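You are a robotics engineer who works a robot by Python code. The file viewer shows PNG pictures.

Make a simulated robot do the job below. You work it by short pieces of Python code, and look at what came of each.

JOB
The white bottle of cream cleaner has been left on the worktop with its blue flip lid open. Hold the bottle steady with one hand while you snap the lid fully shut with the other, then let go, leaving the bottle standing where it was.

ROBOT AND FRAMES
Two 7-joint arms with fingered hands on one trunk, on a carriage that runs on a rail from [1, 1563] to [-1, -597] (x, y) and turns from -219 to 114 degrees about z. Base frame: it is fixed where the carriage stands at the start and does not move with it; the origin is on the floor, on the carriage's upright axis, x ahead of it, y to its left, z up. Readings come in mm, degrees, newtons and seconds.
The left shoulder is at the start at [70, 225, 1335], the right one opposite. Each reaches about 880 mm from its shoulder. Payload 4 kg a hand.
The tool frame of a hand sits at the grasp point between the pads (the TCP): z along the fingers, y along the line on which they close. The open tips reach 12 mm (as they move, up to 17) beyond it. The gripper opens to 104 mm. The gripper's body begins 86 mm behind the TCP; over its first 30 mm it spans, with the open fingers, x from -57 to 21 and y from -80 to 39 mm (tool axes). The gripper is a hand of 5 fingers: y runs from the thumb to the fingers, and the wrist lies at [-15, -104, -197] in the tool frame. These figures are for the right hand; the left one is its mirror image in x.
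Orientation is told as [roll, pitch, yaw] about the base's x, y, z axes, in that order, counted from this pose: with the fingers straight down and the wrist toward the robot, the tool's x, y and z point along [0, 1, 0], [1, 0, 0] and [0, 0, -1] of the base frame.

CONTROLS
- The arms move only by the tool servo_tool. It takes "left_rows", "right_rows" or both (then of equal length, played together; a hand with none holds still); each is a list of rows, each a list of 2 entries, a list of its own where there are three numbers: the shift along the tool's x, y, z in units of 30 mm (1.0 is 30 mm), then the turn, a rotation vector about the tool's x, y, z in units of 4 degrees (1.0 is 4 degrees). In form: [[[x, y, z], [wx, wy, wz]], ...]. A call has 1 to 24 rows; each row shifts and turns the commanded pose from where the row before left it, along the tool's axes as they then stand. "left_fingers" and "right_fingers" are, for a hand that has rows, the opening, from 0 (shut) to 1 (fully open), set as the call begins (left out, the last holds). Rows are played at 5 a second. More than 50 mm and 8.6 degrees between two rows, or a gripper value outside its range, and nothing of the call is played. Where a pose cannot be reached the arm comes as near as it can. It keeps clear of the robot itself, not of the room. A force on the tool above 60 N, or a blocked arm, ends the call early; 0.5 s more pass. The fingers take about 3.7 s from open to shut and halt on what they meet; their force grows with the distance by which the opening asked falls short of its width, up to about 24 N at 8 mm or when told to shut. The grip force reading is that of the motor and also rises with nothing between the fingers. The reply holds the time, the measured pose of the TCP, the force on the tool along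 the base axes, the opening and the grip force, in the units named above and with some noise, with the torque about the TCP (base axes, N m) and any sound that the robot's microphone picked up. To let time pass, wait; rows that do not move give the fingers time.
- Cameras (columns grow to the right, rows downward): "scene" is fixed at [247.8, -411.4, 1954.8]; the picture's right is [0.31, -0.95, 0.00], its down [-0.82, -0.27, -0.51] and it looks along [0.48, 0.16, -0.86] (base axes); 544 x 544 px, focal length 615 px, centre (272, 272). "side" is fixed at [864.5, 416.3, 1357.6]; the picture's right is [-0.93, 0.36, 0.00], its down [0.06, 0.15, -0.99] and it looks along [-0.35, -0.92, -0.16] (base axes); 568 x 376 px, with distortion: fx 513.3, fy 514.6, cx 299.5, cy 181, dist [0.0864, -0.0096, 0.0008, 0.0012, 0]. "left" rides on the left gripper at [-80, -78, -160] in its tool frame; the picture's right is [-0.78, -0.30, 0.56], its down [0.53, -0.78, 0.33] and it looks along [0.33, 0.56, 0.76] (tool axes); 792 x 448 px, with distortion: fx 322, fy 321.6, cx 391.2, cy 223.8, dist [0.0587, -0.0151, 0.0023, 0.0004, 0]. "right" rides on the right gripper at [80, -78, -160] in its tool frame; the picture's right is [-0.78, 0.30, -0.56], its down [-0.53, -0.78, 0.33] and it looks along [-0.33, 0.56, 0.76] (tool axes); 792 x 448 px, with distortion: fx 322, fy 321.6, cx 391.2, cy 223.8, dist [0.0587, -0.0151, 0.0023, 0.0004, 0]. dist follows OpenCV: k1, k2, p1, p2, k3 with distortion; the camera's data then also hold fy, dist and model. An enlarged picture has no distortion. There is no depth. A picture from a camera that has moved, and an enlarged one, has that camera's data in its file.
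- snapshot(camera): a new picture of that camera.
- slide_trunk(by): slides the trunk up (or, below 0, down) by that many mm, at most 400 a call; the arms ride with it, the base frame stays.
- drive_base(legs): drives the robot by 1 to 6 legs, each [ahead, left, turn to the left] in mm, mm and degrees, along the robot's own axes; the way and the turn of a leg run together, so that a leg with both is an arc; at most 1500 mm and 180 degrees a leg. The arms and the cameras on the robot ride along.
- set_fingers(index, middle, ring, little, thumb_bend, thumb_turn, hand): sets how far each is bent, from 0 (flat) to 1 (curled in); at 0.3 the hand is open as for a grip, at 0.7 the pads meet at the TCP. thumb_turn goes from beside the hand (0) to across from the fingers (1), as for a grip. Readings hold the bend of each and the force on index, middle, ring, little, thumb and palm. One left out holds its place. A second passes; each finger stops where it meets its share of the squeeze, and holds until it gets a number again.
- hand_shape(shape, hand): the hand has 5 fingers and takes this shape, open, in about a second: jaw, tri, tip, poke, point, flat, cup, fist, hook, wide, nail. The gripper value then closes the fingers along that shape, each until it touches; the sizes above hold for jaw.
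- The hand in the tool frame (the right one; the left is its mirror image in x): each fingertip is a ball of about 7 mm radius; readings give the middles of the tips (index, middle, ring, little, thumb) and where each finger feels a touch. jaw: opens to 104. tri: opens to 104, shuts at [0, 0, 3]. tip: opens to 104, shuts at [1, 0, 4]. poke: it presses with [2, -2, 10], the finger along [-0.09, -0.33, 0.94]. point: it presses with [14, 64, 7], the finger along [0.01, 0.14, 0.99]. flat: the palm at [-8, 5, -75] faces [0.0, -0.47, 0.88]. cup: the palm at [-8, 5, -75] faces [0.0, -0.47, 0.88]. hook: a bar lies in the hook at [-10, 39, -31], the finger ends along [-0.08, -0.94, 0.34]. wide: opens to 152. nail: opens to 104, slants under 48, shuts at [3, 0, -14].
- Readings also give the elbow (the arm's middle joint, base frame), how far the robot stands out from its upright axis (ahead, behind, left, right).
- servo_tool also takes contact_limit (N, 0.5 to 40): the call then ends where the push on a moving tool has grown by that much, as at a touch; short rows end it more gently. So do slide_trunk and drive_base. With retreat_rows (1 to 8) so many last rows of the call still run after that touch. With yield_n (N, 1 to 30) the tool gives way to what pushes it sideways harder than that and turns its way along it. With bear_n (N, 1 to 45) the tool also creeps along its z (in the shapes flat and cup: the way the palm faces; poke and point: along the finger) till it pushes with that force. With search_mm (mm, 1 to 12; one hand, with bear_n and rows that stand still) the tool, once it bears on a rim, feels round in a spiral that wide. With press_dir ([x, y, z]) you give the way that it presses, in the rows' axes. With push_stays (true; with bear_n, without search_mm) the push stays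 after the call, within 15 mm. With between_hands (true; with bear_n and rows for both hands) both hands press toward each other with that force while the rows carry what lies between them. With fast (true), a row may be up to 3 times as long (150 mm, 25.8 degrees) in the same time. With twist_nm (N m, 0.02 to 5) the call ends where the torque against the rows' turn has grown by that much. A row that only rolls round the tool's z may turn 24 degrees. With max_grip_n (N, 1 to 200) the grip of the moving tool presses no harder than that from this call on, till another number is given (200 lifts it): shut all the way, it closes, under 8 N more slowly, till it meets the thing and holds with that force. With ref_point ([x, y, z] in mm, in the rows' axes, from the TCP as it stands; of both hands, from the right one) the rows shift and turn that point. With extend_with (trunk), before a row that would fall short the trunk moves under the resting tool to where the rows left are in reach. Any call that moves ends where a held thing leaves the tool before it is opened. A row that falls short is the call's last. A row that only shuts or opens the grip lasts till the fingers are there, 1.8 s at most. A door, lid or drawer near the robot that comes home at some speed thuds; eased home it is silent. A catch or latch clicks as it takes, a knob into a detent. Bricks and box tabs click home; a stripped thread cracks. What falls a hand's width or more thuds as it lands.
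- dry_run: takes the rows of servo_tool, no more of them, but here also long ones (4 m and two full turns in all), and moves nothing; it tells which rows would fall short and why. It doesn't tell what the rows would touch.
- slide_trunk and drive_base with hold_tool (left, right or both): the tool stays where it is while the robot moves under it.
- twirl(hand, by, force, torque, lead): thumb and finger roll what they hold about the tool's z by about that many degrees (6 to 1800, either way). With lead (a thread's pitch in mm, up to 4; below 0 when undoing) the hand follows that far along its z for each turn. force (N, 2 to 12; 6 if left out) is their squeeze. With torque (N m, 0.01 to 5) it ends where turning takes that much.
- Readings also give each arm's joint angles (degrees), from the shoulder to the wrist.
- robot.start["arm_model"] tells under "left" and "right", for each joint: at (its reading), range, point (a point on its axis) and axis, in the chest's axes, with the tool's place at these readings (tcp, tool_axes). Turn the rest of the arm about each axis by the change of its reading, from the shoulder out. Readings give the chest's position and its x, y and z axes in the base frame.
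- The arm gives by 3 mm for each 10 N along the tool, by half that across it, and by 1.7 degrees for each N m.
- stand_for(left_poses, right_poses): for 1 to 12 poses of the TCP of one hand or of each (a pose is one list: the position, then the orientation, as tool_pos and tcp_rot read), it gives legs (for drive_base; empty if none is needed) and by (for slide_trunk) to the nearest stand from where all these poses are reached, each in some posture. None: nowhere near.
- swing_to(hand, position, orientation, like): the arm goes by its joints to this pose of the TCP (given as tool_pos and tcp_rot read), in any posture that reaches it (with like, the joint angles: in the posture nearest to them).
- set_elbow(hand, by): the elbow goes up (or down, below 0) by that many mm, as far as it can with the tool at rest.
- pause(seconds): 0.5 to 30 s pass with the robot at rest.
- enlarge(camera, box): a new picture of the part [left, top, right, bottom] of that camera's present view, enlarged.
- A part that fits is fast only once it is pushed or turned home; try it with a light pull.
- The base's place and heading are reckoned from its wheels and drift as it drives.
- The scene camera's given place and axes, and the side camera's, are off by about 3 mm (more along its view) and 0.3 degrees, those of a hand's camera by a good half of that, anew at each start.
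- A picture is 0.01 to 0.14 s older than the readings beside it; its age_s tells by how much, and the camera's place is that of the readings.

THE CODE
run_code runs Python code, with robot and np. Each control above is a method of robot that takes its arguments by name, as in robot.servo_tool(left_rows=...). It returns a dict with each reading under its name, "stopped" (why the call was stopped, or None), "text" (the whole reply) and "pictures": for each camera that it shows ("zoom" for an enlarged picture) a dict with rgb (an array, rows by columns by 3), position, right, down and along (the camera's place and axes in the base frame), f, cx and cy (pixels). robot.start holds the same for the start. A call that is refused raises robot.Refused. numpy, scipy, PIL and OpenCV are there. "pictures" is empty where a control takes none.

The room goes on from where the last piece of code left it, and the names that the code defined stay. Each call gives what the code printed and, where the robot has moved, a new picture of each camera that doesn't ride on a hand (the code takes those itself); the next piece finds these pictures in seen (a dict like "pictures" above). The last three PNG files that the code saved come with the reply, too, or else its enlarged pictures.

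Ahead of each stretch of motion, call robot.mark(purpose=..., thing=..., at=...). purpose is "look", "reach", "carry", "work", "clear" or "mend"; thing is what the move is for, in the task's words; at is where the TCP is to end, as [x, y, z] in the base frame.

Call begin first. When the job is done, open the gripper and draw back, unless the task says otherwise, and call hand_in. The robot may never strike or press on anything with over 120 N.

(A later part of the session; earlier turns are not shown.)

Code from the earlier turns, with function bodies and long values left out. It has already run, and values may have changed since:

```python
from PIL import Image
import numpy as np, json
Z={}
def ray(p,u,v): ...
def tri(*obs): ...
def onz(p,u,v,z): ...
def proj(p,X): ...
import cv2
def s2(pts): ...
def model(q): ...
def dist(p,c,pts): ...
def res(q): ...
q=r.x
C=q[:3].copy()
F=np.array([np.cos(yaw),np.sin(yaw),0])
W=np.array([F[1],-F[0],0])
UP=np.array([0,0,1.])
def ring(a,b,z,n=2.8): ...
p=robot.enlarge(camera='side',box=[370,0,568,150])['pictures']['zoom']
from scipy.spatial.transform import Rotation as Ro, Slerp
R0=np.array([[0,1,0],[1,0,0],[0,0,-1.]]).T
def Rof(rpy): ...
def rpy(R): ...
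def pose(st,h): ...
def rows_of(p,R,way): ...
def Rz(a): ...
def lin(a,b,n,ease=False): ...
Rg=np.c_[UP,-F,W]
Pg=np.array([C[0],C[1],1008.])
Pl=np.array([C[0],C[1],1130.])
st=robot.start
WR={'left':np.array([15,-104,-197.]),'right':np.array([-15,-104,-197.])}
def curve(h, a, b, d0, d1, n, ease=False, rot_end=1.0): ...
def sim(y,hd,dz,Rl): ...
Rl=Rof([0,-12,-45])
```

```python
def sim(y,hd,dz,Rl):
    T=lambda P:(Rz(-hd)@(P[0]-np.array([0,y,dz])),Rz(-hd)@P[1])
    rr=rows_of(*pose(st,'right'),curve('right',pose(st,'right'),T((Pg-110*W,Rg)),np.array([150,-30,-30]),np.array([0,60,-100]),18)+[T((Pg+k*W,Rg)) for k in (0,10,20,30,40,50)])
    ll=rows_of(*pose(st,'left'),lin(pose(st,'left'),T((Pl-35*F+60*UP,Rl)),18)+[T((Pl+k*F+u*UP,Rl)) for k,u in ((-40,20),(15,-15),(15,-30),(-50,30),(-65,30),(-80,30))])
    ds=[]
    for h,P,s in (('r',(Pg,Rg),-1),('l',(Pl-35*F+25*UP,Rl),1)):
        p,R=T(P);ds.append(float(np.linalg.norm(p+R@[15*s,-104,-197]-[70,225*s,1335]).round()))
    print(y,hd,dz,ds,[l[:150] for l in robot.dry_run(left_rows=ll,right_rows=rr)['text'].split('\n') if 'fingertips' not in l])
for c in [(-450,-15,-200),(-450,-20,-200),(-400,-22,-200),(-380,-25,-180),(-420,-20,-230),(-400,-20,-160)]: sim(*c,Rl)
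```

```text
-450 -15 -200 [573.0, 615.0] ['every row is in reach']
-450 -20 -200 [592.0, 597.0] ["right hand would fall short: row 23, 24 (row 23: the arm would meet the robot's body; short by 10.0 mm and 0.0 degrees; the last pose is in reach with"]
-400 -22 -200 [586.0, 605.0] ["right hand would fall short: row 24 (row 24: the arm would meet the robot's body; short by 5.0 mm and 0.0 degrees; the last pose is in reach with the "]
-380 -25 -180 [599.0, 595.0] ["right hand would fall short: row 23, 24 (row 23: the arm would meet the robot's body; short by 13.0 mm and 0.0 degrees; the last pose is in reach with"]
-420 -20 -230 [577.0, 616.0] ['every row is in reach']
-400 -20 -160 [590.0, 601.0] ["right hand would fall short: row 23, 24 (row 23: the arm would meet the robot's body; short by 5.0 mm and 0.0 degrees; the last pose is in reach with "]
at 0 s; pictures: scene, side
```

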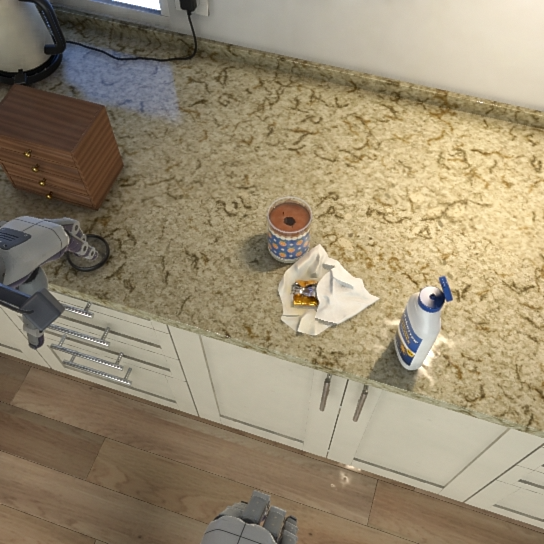

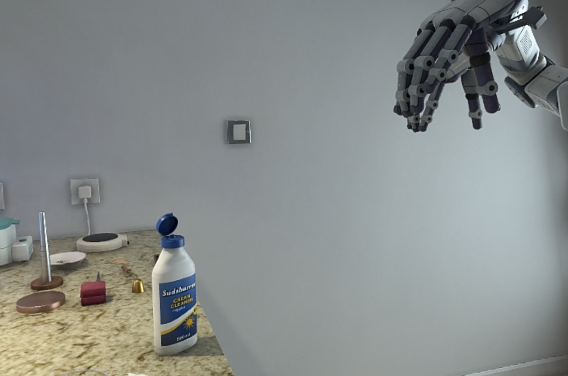

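```python
robot.mark(purpose='reach',thing='white bottle of cream cleaner',at=Pg.round().tolist())
st=robot.drive_base(legs=[[0,-447,0],[0,0,-15.5]]);print(st['stopped'],st['robot x, y, heading'])
if not st['stopped']:
    st=robot.slide_trunk(by=-190);print(st['stopped'])
    st=robot.hand_shape(shape='poke',hand='left')
print(st['text'])
p=robot.snapshot(camera='left')['pictures']['left'];Image.fromarray(p['rgb']).save('left.png');PL=p
p=robot.snapshot(camera='right')['pictures']['right'];Image.fromarray(p['rgb']).save('right.png');PR=p
```

```text
None [-2.8, -454.1, -15.1]
None
t: 8.6
left_tool_pos: [450.4, -658.6, 1157.3]
left_tcp_rot: [0.0, 0.0, -15.1]
left_contact_force: [-0.9, 0.4, 0.2]
left_wrist_torque: [-0.01, -0.02, -0.02]
left_gripper_width: 0.1
left_gripper_force: 0.0
left_shape: poke
left_bend: [0.66, 0.92, 0.92, 0.93, 1.0, 0.94]
left_finger forces: [0.1, 0.0, 0.0, 0.1, 0.0, 0.1]
left_fingertips: [[-0.8, 6.5, 3.6], [9.0, -2.2, -45.4], [25.0, -7.0, -49.7], [38.6, -8.9, -57.3], [-10.8, -0.2, -37.9]]
left_joint angles: [120.9, 8.0, -87.0, 94.6, 84.2, -92.6, 86.2]
left_elbow: [413.4, -304.6, 1319.8]
right_tool_pos: [182.5, -864.7, 1120.1]
right_tcp_rot: [-0.1, 0.0, -15.2]
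right_contact_force: [0.6, -0.1, 0.2]
right_wrist_torque: [0.01, 0.0, -0.02]
right_gripper_width: 103.5
right_gripper_force: 0.1
right_shape: jaw
right_bend: [0.3, 0.3, 0.3, 0.3, 0.3, 0.97]
right_finger forces: [0.0, 0.0, 0.0, 0.0, 0.0, 0.0]
right_fingertips: [[6.2, 58.1, 3.0], [-11.2, 58.7, 4.0], [-28.0, 59.1, -0.1], [-43.2, 57.0, -19.4], [-0.3, -58.6, 2.7]]
right_joint angles: [73.7, 118.3, -30.9, 143.1, 110.9, -77.7, 34.8]
right_elbow: [-210.1, -945.6, 1205.7]
trunk travel left (down, up): [-640.0, 300.0]
robot x, y, heading: [-2.7, -454.0, -15.1]
stands out: [533.0, 707.0, 2191.0, 609.0]
chest position: [0.8, -453.2, 1146.0]
chest axes: [[0.965, -0.2624, 0.0001], [0.2624, 0.965, 0.0], [-0.0001, 0.0, 1.0]]
at 9 s; pictures: scene, side, left.png, right.png
```

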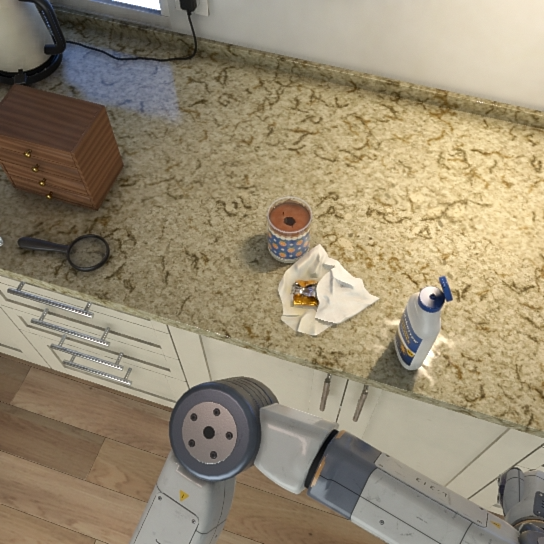

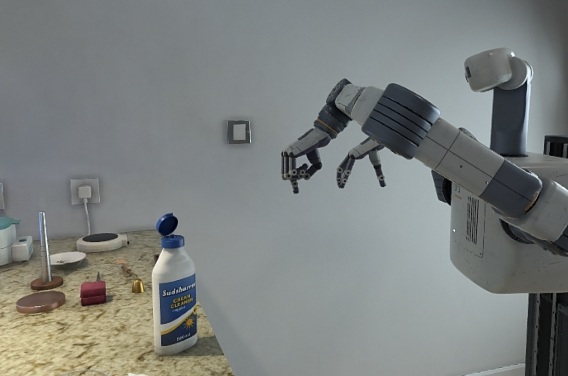

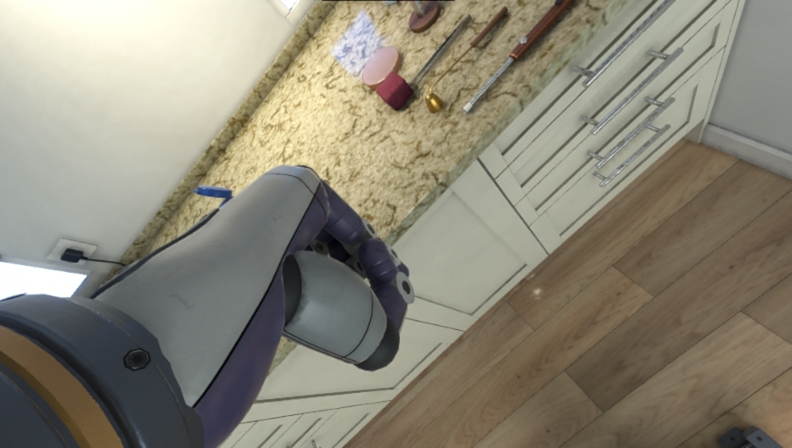

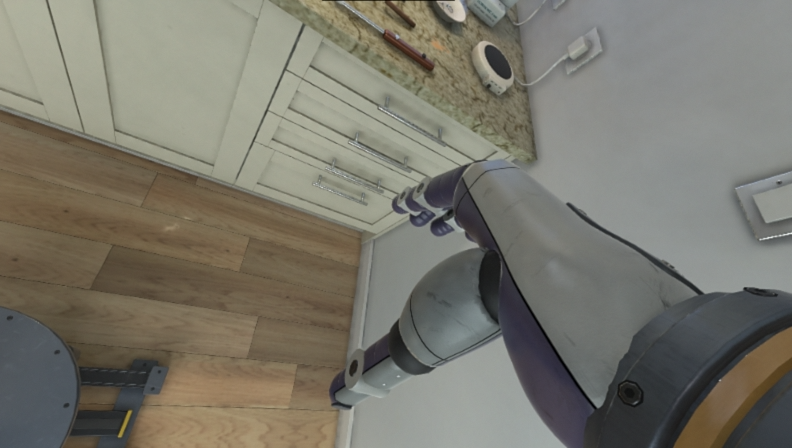

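```python
def tips(st,h):
    p,R=pose(st,h);return p+np.array(st[h+'_fingertips'])@R.T
def zoom(cam,box,name,pts=None,curves=(),sc=2):
    p=robot.enlarge(camera=cam,box=box)['pictures']['zoom']
    im=cv2.resize(p['rgb'],None,fx=sc,fy=sc,interpolation=cv2.INTER_CUBIC)
    if pts is not None:
        for X,uv in zip(pts,proj(p,pts)):
            r=7*p['f']*sc/((X-p['position'])@p['along'])
            cv2.circle(im,tuple(int(round(v)) for v in (uv+.5)*sc-.5),int(round(r)),(0,255,0),1)
    for c in curves: cv2.polylines(im,[((proj(p,c)+.5)*sc-.5).round().astype(np.int32)],True,(255,0,0),1)
    Image.fromarray(im).save(name+'.png');return p
zoom('side',[265,125,400,205],'h',np.r_[tips(st,'left'),tips(st,'right')])
Rl=Rof([0,-10,-50])
BALL=np.array([-0.8,6.5,3.6])
hov=np.array([C[0],C[1],1185.])-45*F
n=22
wr=curve('right',pose(st,'right'),(Pg-95*W,Rg),Rz(-15)@np.array([150,-30,-30]),np.array([40,70,-70]),n,ease=True,rot_end=0.92)
wl=curve('left',pose(st,'left'),(hov-Rl@BALL,Rl),np.array([90,70,20]),np.array([60,60,-15]),n,ease=True)
rr=rows_of(*pose(st,'right'),wr);ll=rows_of(*pose(st,'left'),wl)
def hp(h,P):
    s=1 if h=='right' else -1
    L=np.array([[0,0,0],[0,60,0],[0,-60,0],[-43,57,-19],[-15,20,-90],[-15,-104,-197],[80,-78,-160],[-15,-50,-130]])*[s,1,1]
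    return P[0]+L@P[1].T
for a,b in zip(wr,wl): print(a[0].round(),b[0].round(),np.linalg.norm(hp('right',a)[:,None]-hp('left',b)[None],axis=2).min().round())
mx=lambda rows:(max(np.linalg.norm(r[0]) for r in rows)*30,max(np.linalg.norm(r[1]) for r in rows)*4)
print(mx(rr),mx(ll))
print(robot.dry_run(left_rows=ll+[[[0,0,0],[0,0,0]]],right_rows=rr+[[[0,0,4],[0,0,0]]])['text'])
```

```text
[ 198. -864. 1120.] [ 458. -655. 1159.] 230.0
[ 218. -862. 1119.] [ 467. -651. 1162.] 225.0
[ 242. -857. 1118.] [ 478. -646. 1164.] 220.0
[ 268. -850. 1115.] [ 492. -641. 1167.] 214.0
[ 297. -839. 1112.] [ 508. -636. 1170.] 210.0
[ 329. -825. 1107.] [ 525. -630. 1173.] 205.0
[ 362. -807. 1101.] [ 544. -623. 1176.] 201.0
[ 396. -786. 1095.] [ 565. -617. 1178.] 198.0
[ 431. -763. 1087.] [ 586. -611. 1181.] 196.0
[ 465. -739. 1079.] [ 608. -604. 1183.] 196.0
[ 497. -714. 1071.] [ 630. -597. 1185.] 199.0
[ 528. -689. 1063.] [ 651. -591. 1187.] 191.0
[ 557. -664. 1056.] [ 672. -584. 1188.] 183.0
[ 582. -642. 1049.] [ 691. -578. 1189.] 178.0
[ 604. -622. 1042.] [ 709. -572. 1189.] 175.0
[ 623. -605. 1037.] [ 725. -566. 1190.] 174.0
[ 638. -592. 1033.] [ 738. -561. 1190.] 174.0
[ 650. -581. 1030.] [ 750. -556. 1189.] 175.0
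[ 659. -574. 1028.] [ 759. -551. 1189.] 176.0
[ 666. -565. 1021.] [ 766. -547. 1189.] 180.0
[ 671. -557. 1014.] [ 771. -543. 1188.] 185.0
[ 674. -551. 1008.] [ 775. -540. 1187.] 189.0
(np.float64(42.62436191570905), np.float64(6.109481178936481)) (np.float64(23.017031257574263), np.float64(2.0569077233246778))
every row is in reach
left fingertips at the last pose, as now bent (base frame): [[781.0, -547.0, 1185.0], [776.0, -526.0, 1232.0], [786.0, -513.0, 1237.0], [794.0, -502.0, 1243.0], [765.0, -542.0, 1226.0]]
right fingertips at the last pose, as now bent (base frame): [[810.0, -545.0, 1015.0], [811.0, -545.0, 998.0], [808.0, -547.0, 981.0], [790.0, -554.0, 966.0], [754.0, -442.0, 1009.0]]
at 9 s; pictures: scene, side, h.png
```

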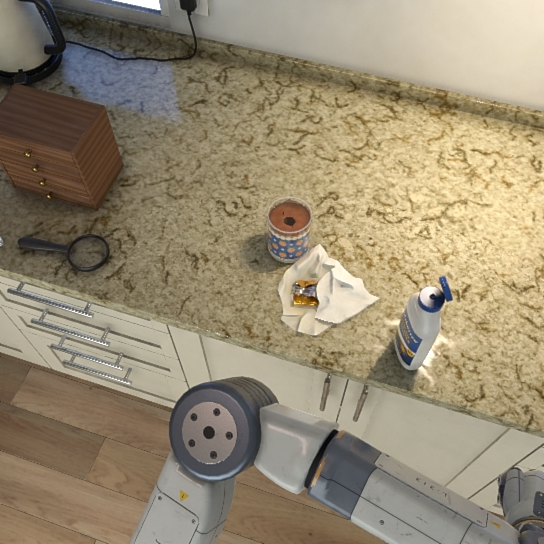

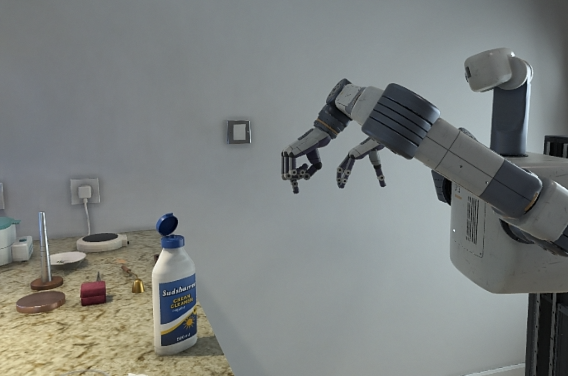

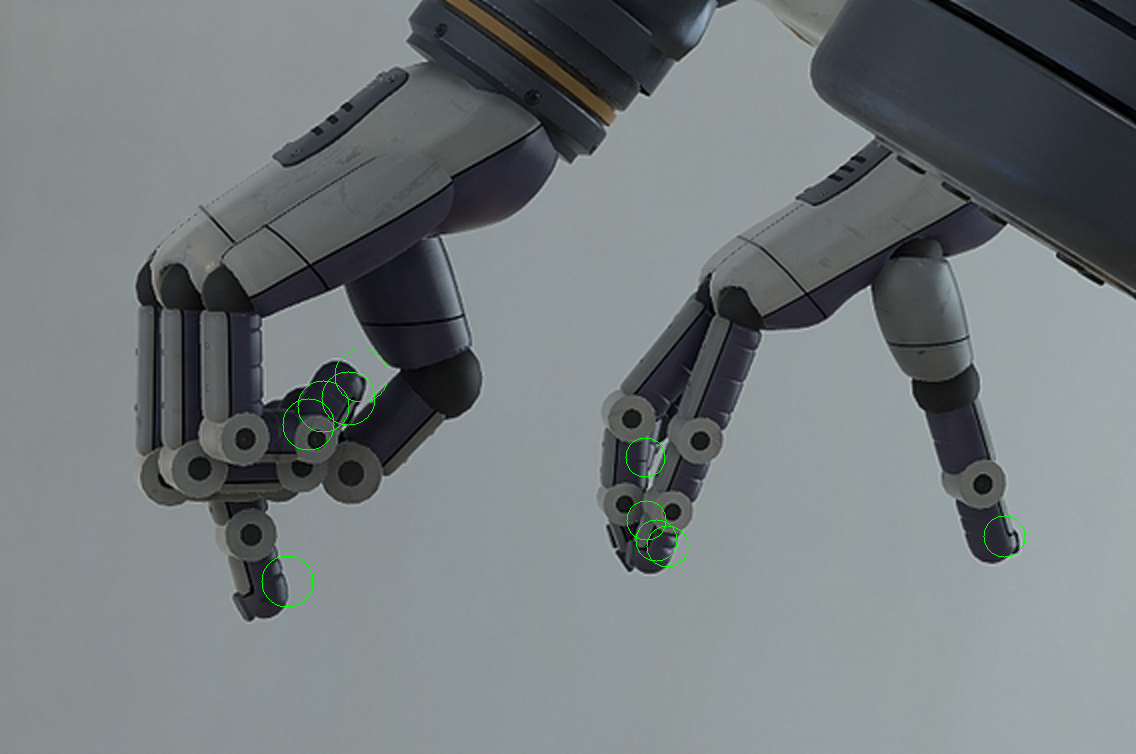

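```python
robot.mark(purpose='reach',thing='white bottle of cream cleaner',at=(Pg-95*W).round().tolist())
st=robot.servo_tool(left_rows=ll,right_rows=rr,right_fingers=1.0);print(st['text'])
PR=robot.snapshot(camera='right')['pictures']['right'];PL=robot.snapshot(camera='left')['pictures']['left']
Image.fromarray(np.vstack([PR['rgb'],PL['rgb']])).save('hands.png')
T=np.r_[tips(st,'left'),tips(st,'right')]
Z['e']=zoom('side',[110,150,290,320],'e',T,model(q))
Z['f']=zoom('scene',[380,250,520,390],'f',T,model(q))
```

```text
t: 13.5
left_tool_pos: [776.9, -541.0, 1187.5]
left_tcp_rot: [-0.1, -9.8, -50.4]
left_contact_force: [-0.9, -0.4, -0.2]
left_wrist_torque: [0.04, -0.03, -0.01]
left_gripper_width: 0.1
left_gripper_force: 0.1
left_shape: poke
left_bend: [0.71, 0.93, 0.95, 0.96, 1.0, 1.0]
left_finger forces: [0.0, 0.0, 0.1, 0.0, 0.0, 0.1]
left_fingertips: [[-2.9, 0.9, 3.0], [8.3, -4.9, -47.3], [25.5, -7.6, -54.8], [36.7, -9.0, -60.7], [-6.0, -3.4, -41.5]]
left_joint angles: [105.3, 15.8, -74.3, 36.8, 93.8, -68.1, -13.4]
left_elbow: [454.9, -269.5, 1239.4]
right_tool_pos: [675.5, -552.2, 1009.1]
right_tcp_rot: [90.4, 0.2, -61.8]
right_contact_force: [-0.1, 0.3, 0.5]
right_wrist_torque: [-0.01, 0.01, -0.04]
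right_gripper_width: 103.6
right_gripper_force: 0.0
right_shape: jaw
right_bend: [0.3, 0.3, 0.3, 0.3, 0.3, 0.97]
right_finger forces: [0.1, 0.0, 0.1, 0.1, 0.0, 0.0]
right_fingertips: [[6.2, 58.1, 3.0], [-11.2, 58.7, 4.0], [-28.0, 59.1, -0.1], [-43.2, 57.0, -19.4], [-0.3, -58.6, 2.7]]
right_joint angles: [38.0, 2.8, -50.7, 92.0, -39.6, -54.2, 151.9]
right_elbow: [222.1, -749.1, 885.2]
left joints allow a turn about the tool's z of: [10.0, -80.0]
right joints allow a turn about the tool's z of: [80.0, -350.0]
trunk travel left (down, up): [-640.0, 300.0]
robot x, y, heading: [-2.7, -454.0, -15.1]
stands out: [817.0, 707.0, 2191.0, 385.0]
chest position: [0.9, -453.4, 1146.0]
chest axes: [[0.965, -0.2624, -0.0001], [0.2624, 0.965, 0.0002], [0.0, -0.0002, 1.0]]
at 14 s; pictures: scene, side, hands.png, e.png, f.png
```

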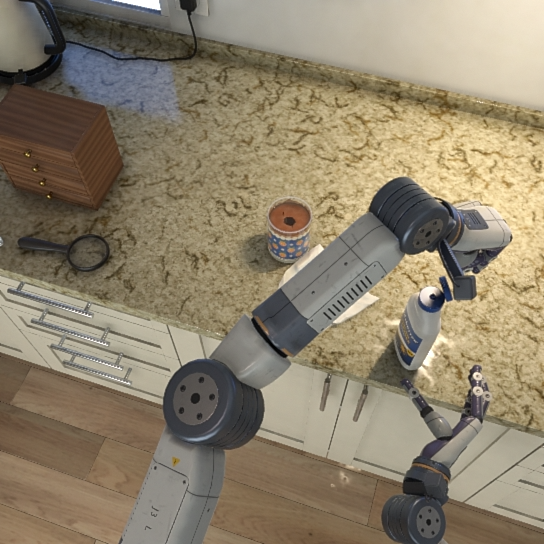

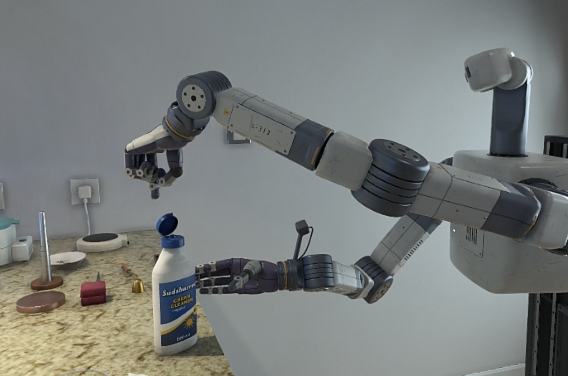

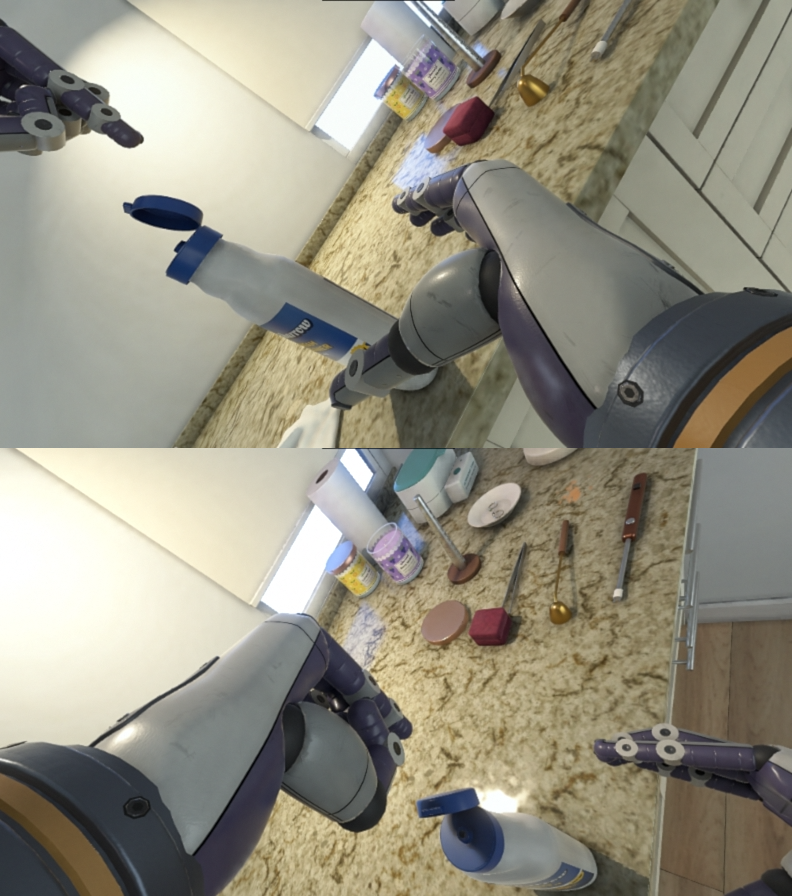

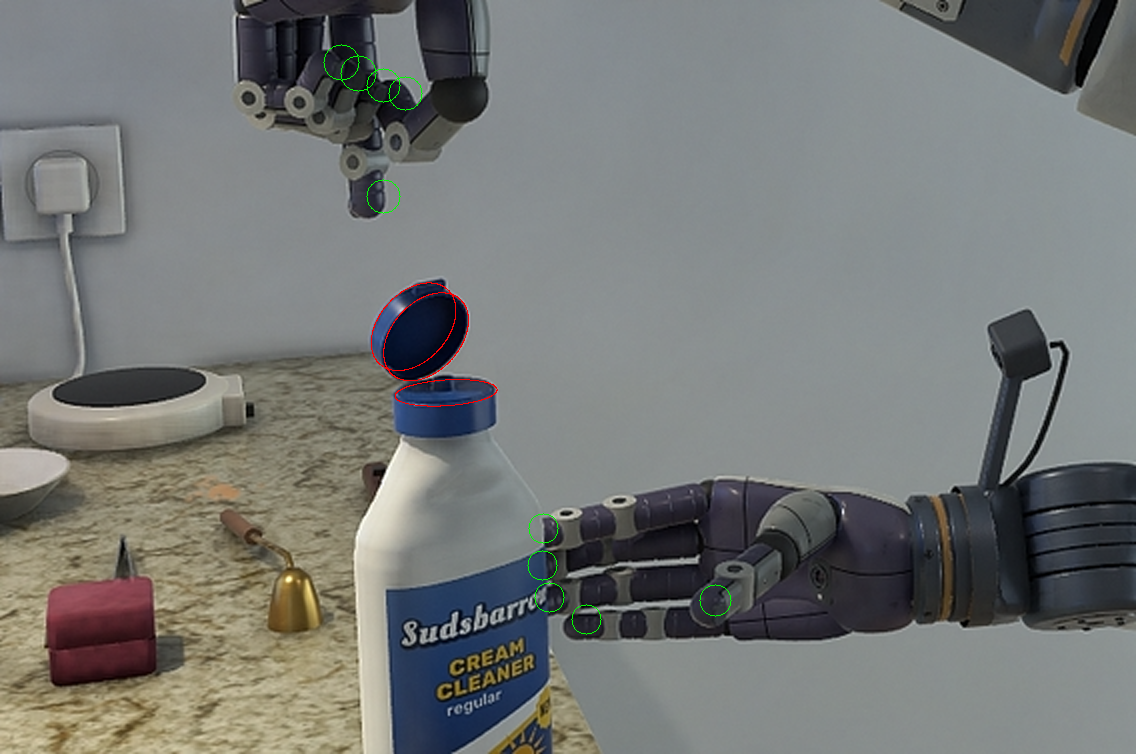

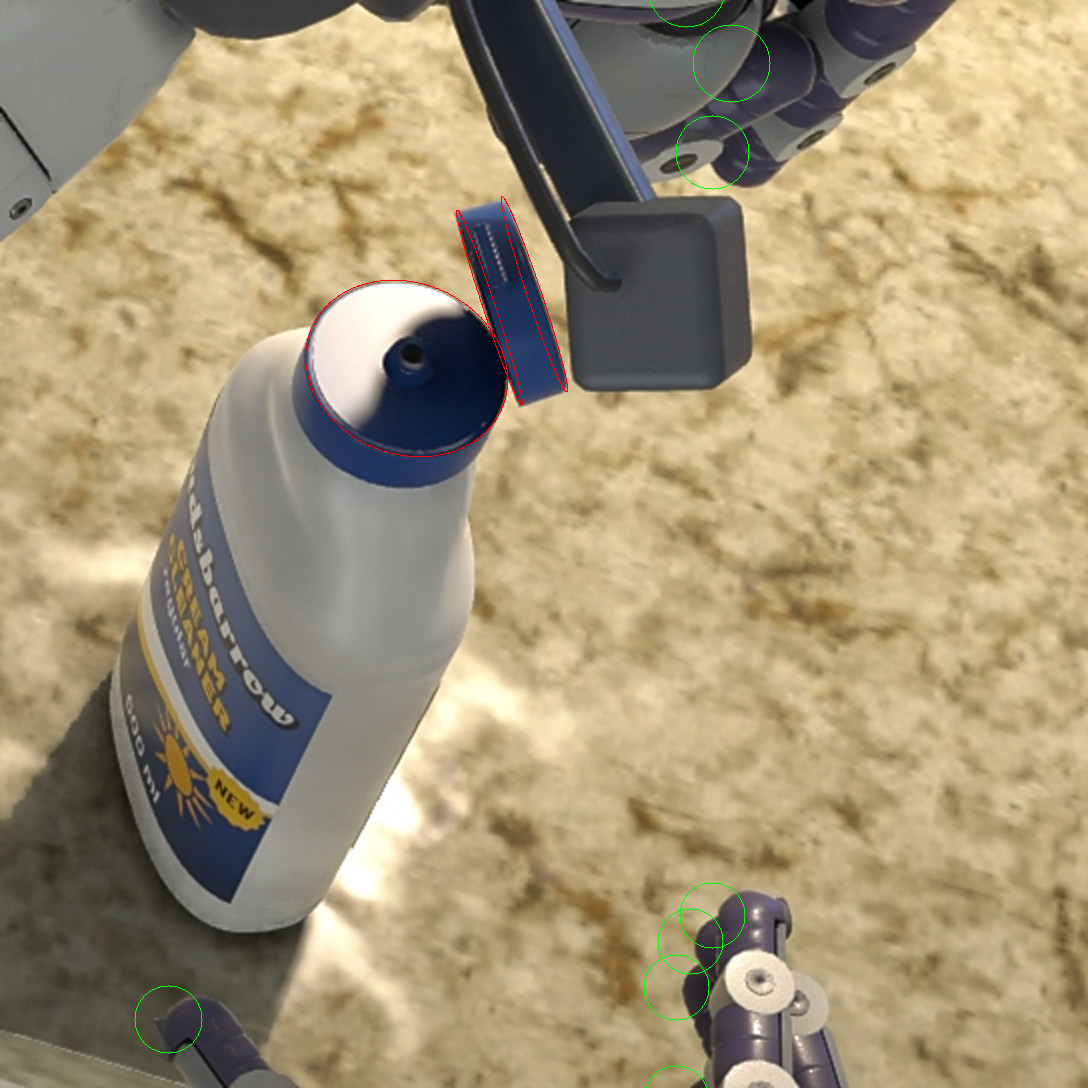

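```python
Z['r']=zoom('right',[60,110,300,300],'r',tips(st,'left')[:1],model(q))
Z['l']=zoom('left',[360,250,600,440],'l',tips(st,'left')[:1],model(q))
print(Z['r']['rgb'].shape)
```

```text
(447, 792, 3)
at 14 s; pictures: r.png, l.png
```

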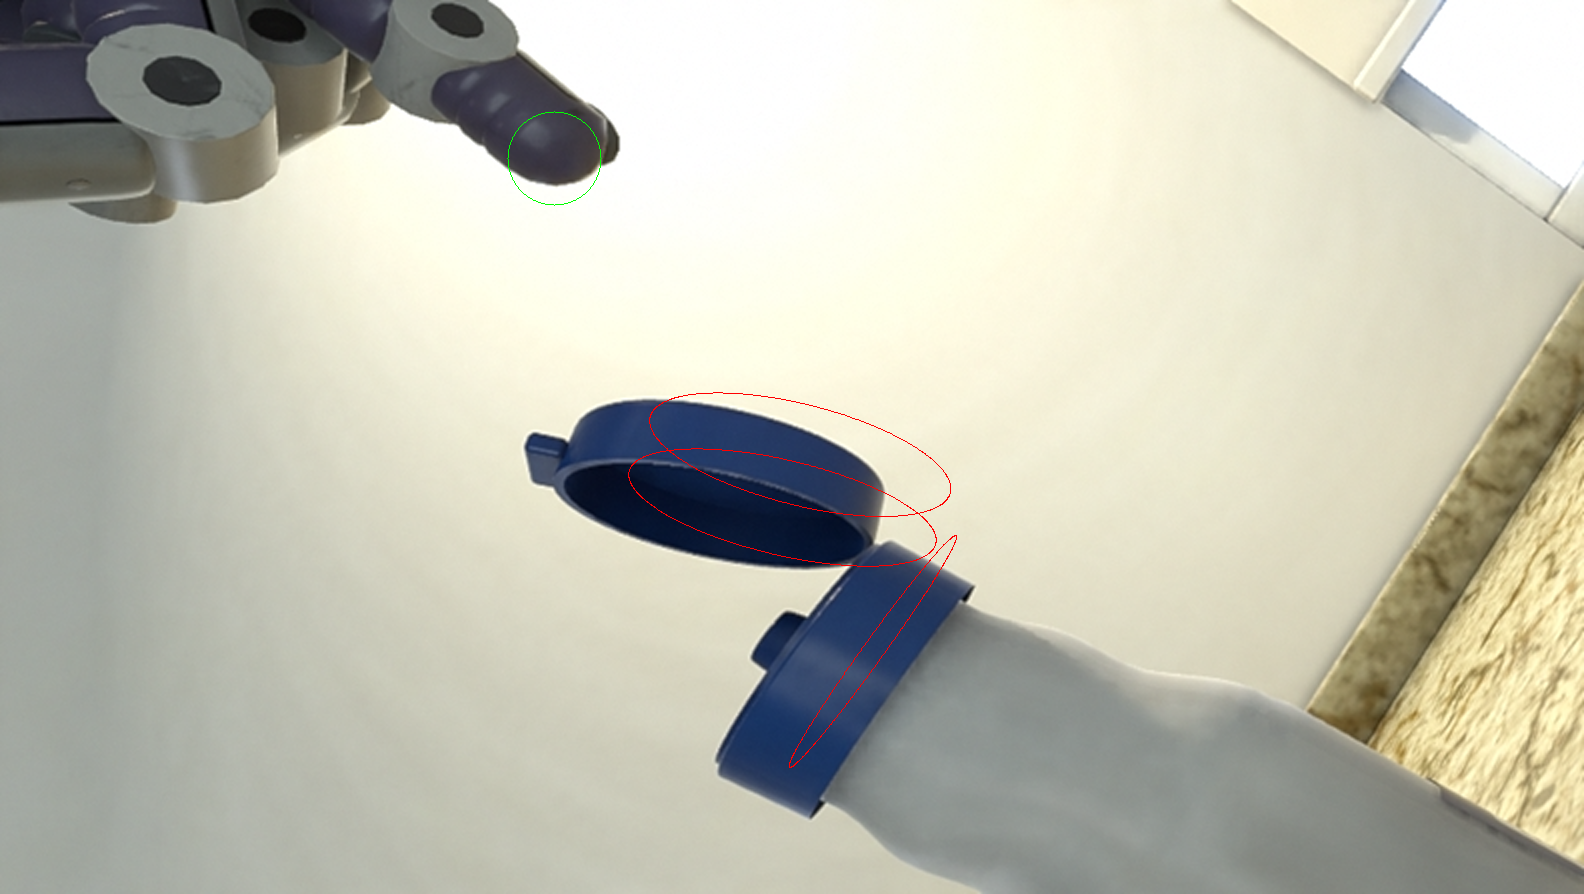

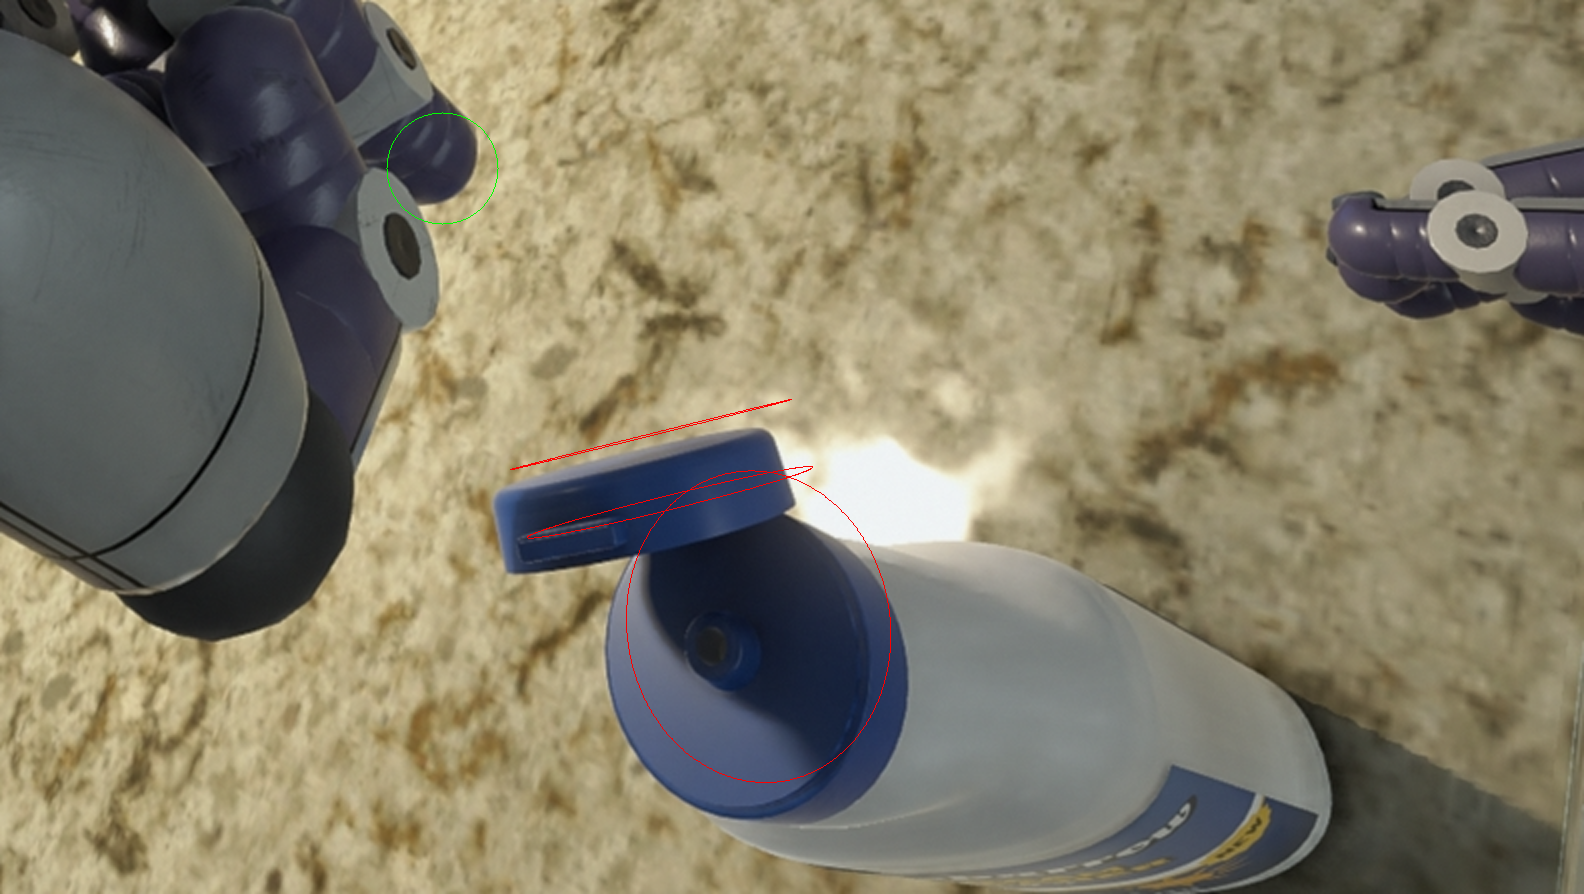

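```python
nz=tri((Z['r'],*s2([769,633])),(Z['l'],*s2([711,646])));print('nozzle',nz)
fb=tri((Z['r'],*s2([556,138])),(Z['l'],*s2([428,155])));print('finger',fb,tips(st,'left')[0])
fb2=tri((Z['e'],*s2([368,201])),(Z['f'],*s2([748,153])));print('finger fixed',fb2)
B=np.c_[F,W,UP]
print('rel hand cams',(fb[0]-nz[0])@B,'rel fixed',(fb2[0]-[758,-506.8,1115])@B)
ri=tri((Z['e'],*s2([538,535])),(Z['f'],*s2([750,922])));rt=tri((Z['e'],*s2([709,606])),(Z['f'],*s2([198,1028])))
print(ri,rt,tips(st,'right')[[0,4]])
print('right mid rel cap (fixed cams)',((ri[0]+rt[0])/2-C)@B)
print('right mid rel cap (hand cams)',(tips(st,'right')[[0,4]].mean(0)-nz[0]+[0,0,5.8])@B)
```

```text
nozzle (array([ 756.1, -501.6, 1122. ]), [0.0, 0.0])
finger (array([ 777.1, -545.7, 1186.4]), [0.8, 0.8]) [ 775.55172819 -543.92798877 1184.70195695]
finger fixed (array([ 780.5, -551.1, 1181.2]), [0.6, 0.6])
rel hand cams [-48.78925006  -2.32789142  64.4       ] rel fixed [-49.67423061  -1.10036976  66.2       ]
(array([ 707.8, -610.5, 1009.8]), [1.2, 1.2]) (array([ 651.7, -506. , 1004.4]), [0.4, 0.4]) [[ 705.57099318 -602.02539183 1015.11794794]
 [ 650.18953725 -499.27822178 1009.0234106 ]]
right mid rel cap (fixed cams) [  -8.86493863  -93.21403577 -102.07312365]
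right mid rel cap (hand cams) [  -6.27470768  -92.11424811 -104.12932073]
at 14 s; pictures: none, as the robot has not moved
```

```python
C0=C.copy();q0=q.copy()
C=np.array([755.8,-500.4,1115.4]);q[:3]=C
Pg=np.array([C[0],C[1],1010.])+2*W
Z0=[[0,0,0],[0,0,0]]
p,R=pose(st,'right')
way=[]
for s in (0.12,0.32,0.55,0.76,0.92,1.0):
    d=Pg-p;way.append((p+W*(d@W)*s+(d-W*(d@W))*min(1,s*2),Rg))
robot.mark(purpose='reach',thing='white bottle of cream cleaner',at=Pg.round().tolist())
st=robot.servo_tool(right_rows=rows_of(p,R,way),right_fingers=0.75);print(st['stopped'],st['right_tool_pos'],st['right_finger forces'],st['right_contact_force'])
if not st['stopped'] and max(st['right_finger forces'])<0.6:
    robot.mark(purpose='work',thing='white bottle of cream cleaner',at=Pg.round().tolist())
    st=robot.servo_tool(right_rows=[Z0],right_fingers=0.0,max_grip_n=12)
print('\n'.join(l for l in st['text'].split('\n') if not l.startswith('left')))
PR=robot.snapshot(camera='right')['pictures']['right'];PL=robot.snapshot(camera='left')['pictures']['left']
Image.fromarray(np.vstack([PR['rgb'],PL['rgb']])).save('hands.png')
Z['e']=zoom('side',[100,170,290,365],'e',None,model(q0))
Z['f']=zoom('scene',[365,260,505,400],'f',None,model(q0))
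```

```text
None [755.9, -498.7, 1010.3] [0.1, 0.1, 0.0, 0.0, 0.0, 0.0] [1.0, -0.4, -0.1]
t: 17.6
right_tool_pos: [755.8, -498.4, 1010.4]
right_tcp_rot: [89.7, -0.3, -61.8]
right_contact_force: [0.6, 1.2, -0.7]
right_mean force: [0.05, -0.36, 0.01]
right_wrist_torque: [-0.03, -0.03, 0.03]
right_gripper_width: 37.2
right_gripper_force: 11.9
right_shape: jaw
right_bend: [0.56, 0.56, 0.56, 0.58, 0.55, 1.0]
right_finger forces: [5.8, 3.6, 1.6, 1.1, 11.9, 0.0]
right_fingertips: [[5.7, 24.6, 3.9], [-11.8, 24.9, 3.7], [-27.3, 26.5, 0.3], [-42.8, 25.0, -12.5], [-0.2, -29.6, 3.4]]
right_touch: [[6.7, 20.0, 4.2], [-11.3, 20.8, 4.5], [-27.1, 20.0, 0.5], [-43.0, 20.0, -12.0], [-0.2, -24.8, 3.3]]
right_joint angles: [55.3, -5.9, -63.2, 65.3, -37.8, -53.2, 168.9]
right_elbow: [294.1, -712.5, 960.4]
right joints allow a turn about the tool's z of: [100.0, -40.0]
trunk travel left (down, up): [-640.0, 300.0]
robot x, y, heading: [-2.7, -454.0, -15.1]
stands out: [817.0, 707.0, 2191.0, 385.0]
chest position: [0.9, -453.3, 1145.8]
chest axes: [[0.965, -0.2624, -0.0001], [0.2624, 0.965, 0.0], [0.0001, 0.0, 1.0]]
at 18 s; pictures: scene, side, hands.png, e.png, f.png
```

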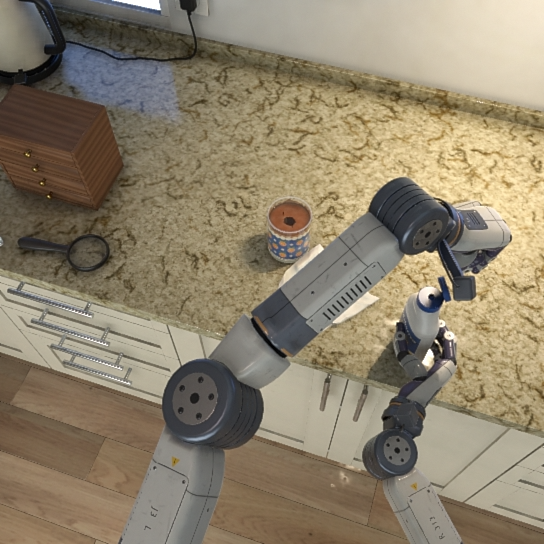

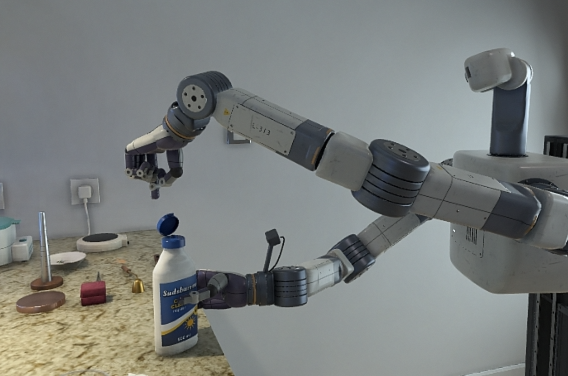

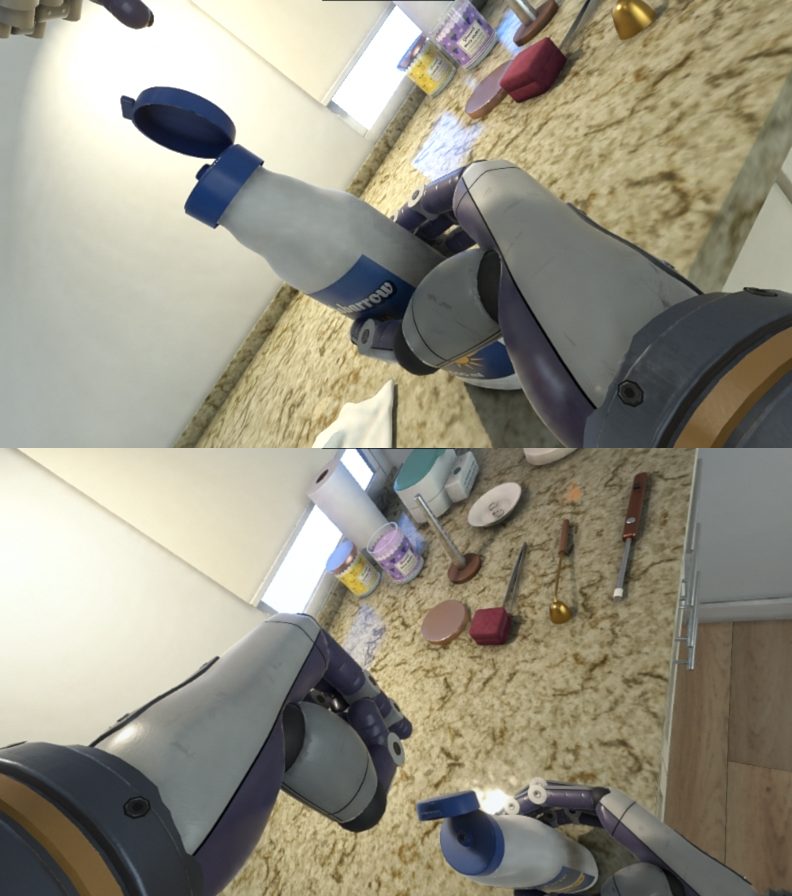

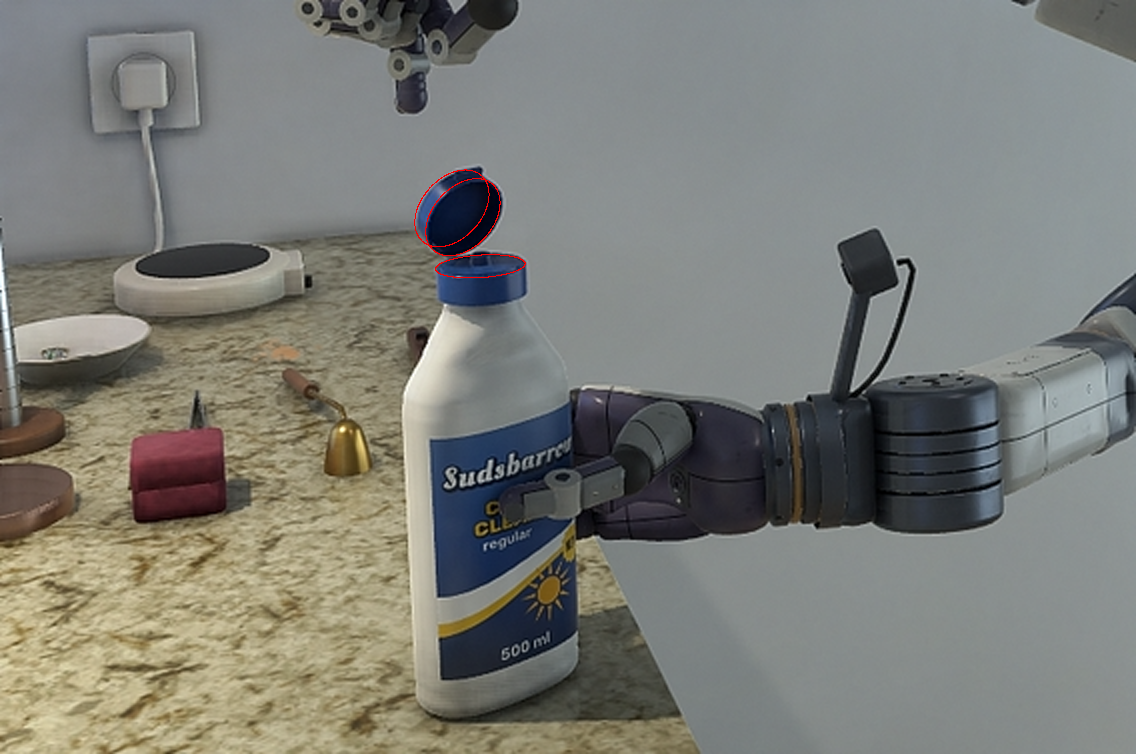

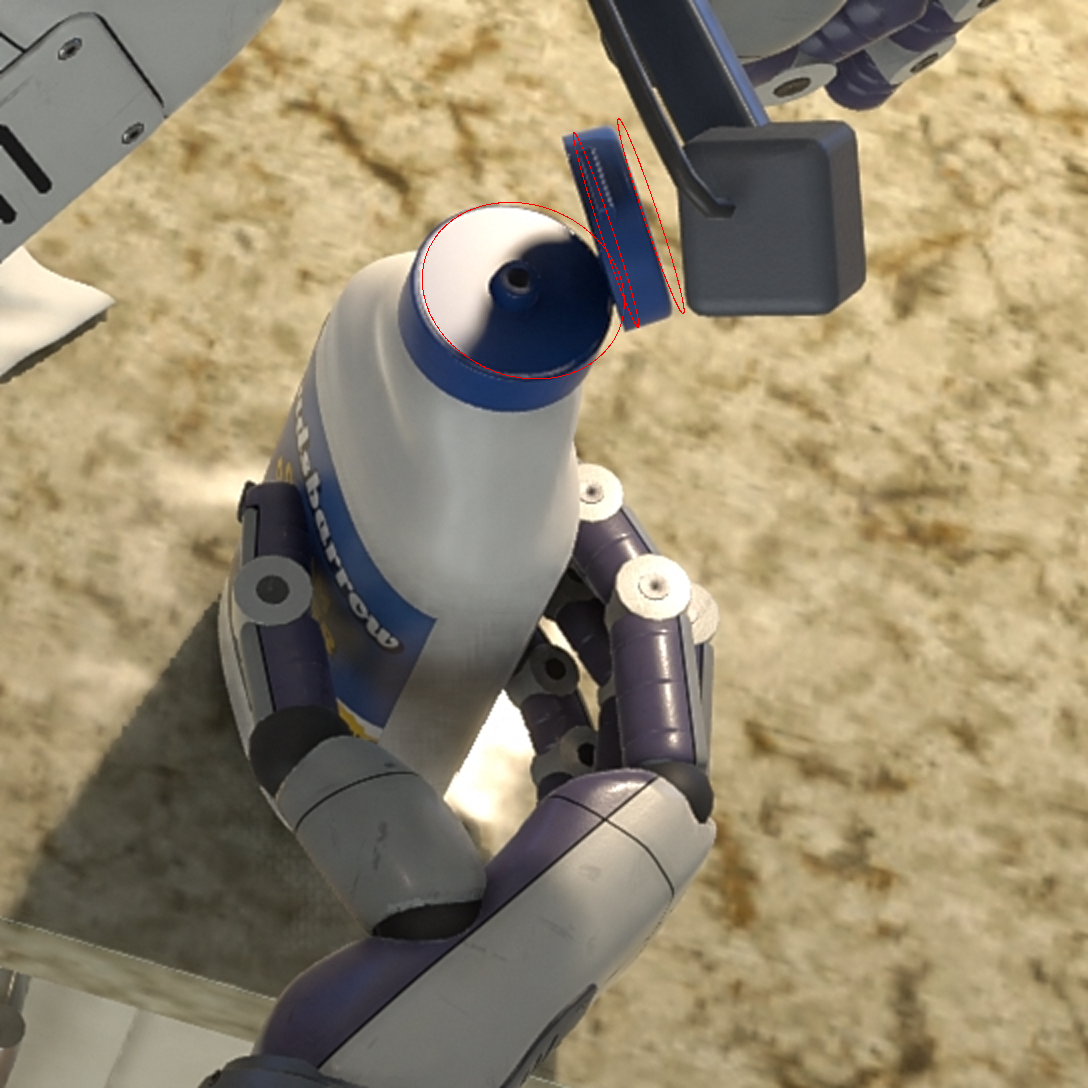

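```python
C=C+2*F;q[:3]=C;q0[:3]+=2*F
BALL=np.array([-2.9,2.5,2.5])
def arc(a,s):
    a=np.radians(a);return (-20.7+s*np.cos(a)-13.7*np.sin(a),2.2+s*np.sin(a)+13.7*np.cos(a))
pts=[(-48,61),(-44,50),(-39,40),(-33,35)]+[arc(a,28+(72-a)/72*1.5) for a in (72,63,54,45,36,28,21,15,10,6,3,0)]
print(np.round(pts,1))
way=[(C+f*F+z*UP-Rl@BALL,Rl) for f,z in pts]
ll=rows_of(*pose(st,'left'),way)
t=robot.dry_run(left_rows=ll)['text'];print(t)
if t.startswith('every'):
    robot.mark(purpose='work',thing='blue flip lid',at=way[-1][0].round().tolist())
    st=robot.servo_tool(left_rows=ll,contact_limit=6);print(st['stopped']);print(st['text'])
    p,R=pose(st,'left');print((p+R@BALL-C)@B)
    Z['r']=zoom('right',[90,80,330,270],'r')
    Z['e']=zoom('side',[130,190,220,270],'e')
```

```text
[[-48.   61. ]
 [-44.   50. ]
 [-39.   40. ]
 [-33.   35. ]
 [-25.1  33.1]
 [-20.1  33.5]
 [-15.1  33.2]
 [-10.2  32.1]
 [ -5.5  30.2]
 [ -1.6  27.9]
 [  1.5  25.4]
 [  3.9  23. ]
 [  5.8  20.8]
 [  7.1  18.9]
 [  8.   17.4]
 [  8.8  15.9]]
every row is in reach
left fingertips at the last pose, as now bent (base frame): [[749.0, -489.0, 1130.0], [749.0, -471.0, 1179.0], [759.0, -458.0, 1186.0], [766.0, -448.0, 1192.0], [739.0, -483.0, 1173.0]]
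None
t: 22.2
left_tool_pos: [749.6, -487.9, 1135.0]
left_tcp_rot: [0.2, -10.3, -49.8]
left_contact_force: [0.5, -1.5, 3.0]
left_wrist_torque: [-0.05, 0.0, 0.01]
left_gripper_width: 0.1
left_gripper_force: 0.1
left_shape: poke
left_bend: [0.7, 0.93, 0.95, 0.96, 1.0, 1.0]
left_finger forces: [3.3, 0.0, 0.0, 0.0, 0.0, 0.0]
left_fingertips: [[-2.4, 0.9, 3.7], [8.3, -4.9, -47.3], [25.5, -7.6, -54.8], [36.7, -9.0, -60.7], [-6.0, -3.4, -41.5]]
left_touch: [[-4.7, 5.3, 11.4], -, -, -, -]
left_joint angles: [99.6, 32.9, -76.5, 63.4, 91.6, -63.1, -3.5]
left_elbow: [453.6, -167.5, 1201.0]
right_tool_pos: [755.7, -498.5, 1010.5]
right_tcp_rot: [89.7, -0.5, -61.7]
right_contact_force: [0.2, 0.0, -0.4]
right_wrist_torque: [-0.14, -0.05, 0.01]
right_gripper_width: 37.2
right_gripper_force: 12.0
right_shape: jaw
right_bend: [0.56, 0.56, 0.56, 0.58, 0.55, 1.0]
right_finger forces: [6.0, 3.6, 1.3, 1.5, 12.3, 0.0]
right_fingertips: [[5.7, 24.6, 3.9], [-11.8, 24.9, 3.7], [-27.8, 26.0, 0.6], [-42.8, 24.2, -11.7], [-0.2, -29.6, 3.4]]
right_touch: [[5.8, 19.2, 3.7], [-11.3, 20.7, 4.3], [-27.0, 20.3, 0.3], [-42.9, 19.2, -11.3], [-0.1, -24.6, 2.6]]
right_joint angles: [55.4, -5.9, -63.2, 65.2, -37.9, -53.2, 168.8]
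right_elbow: [294.1, -712.5, 960.4]
left joints allow a turn about the tool's z of: [40.0, -120.0]
trunk travel left (down, up): [-640.0, 300.0]
robot x, y, heading: [-2.7, -454.0, -15.1]
stands out: [777.0, 707.0, 2191.0, 385.0]
chest position: [0.2, -452.9, 1146.3]
chest axes: [[0.965, -0.2624, 0.0002], [0.2624, 0.965, 0.0001], [-0.0002, 0.0, 1.0]]
heard: click
[ 8.49986066 -1.78146446 17.57734817]
at 22 s; pictures: scene, side, r.png, e.png
```

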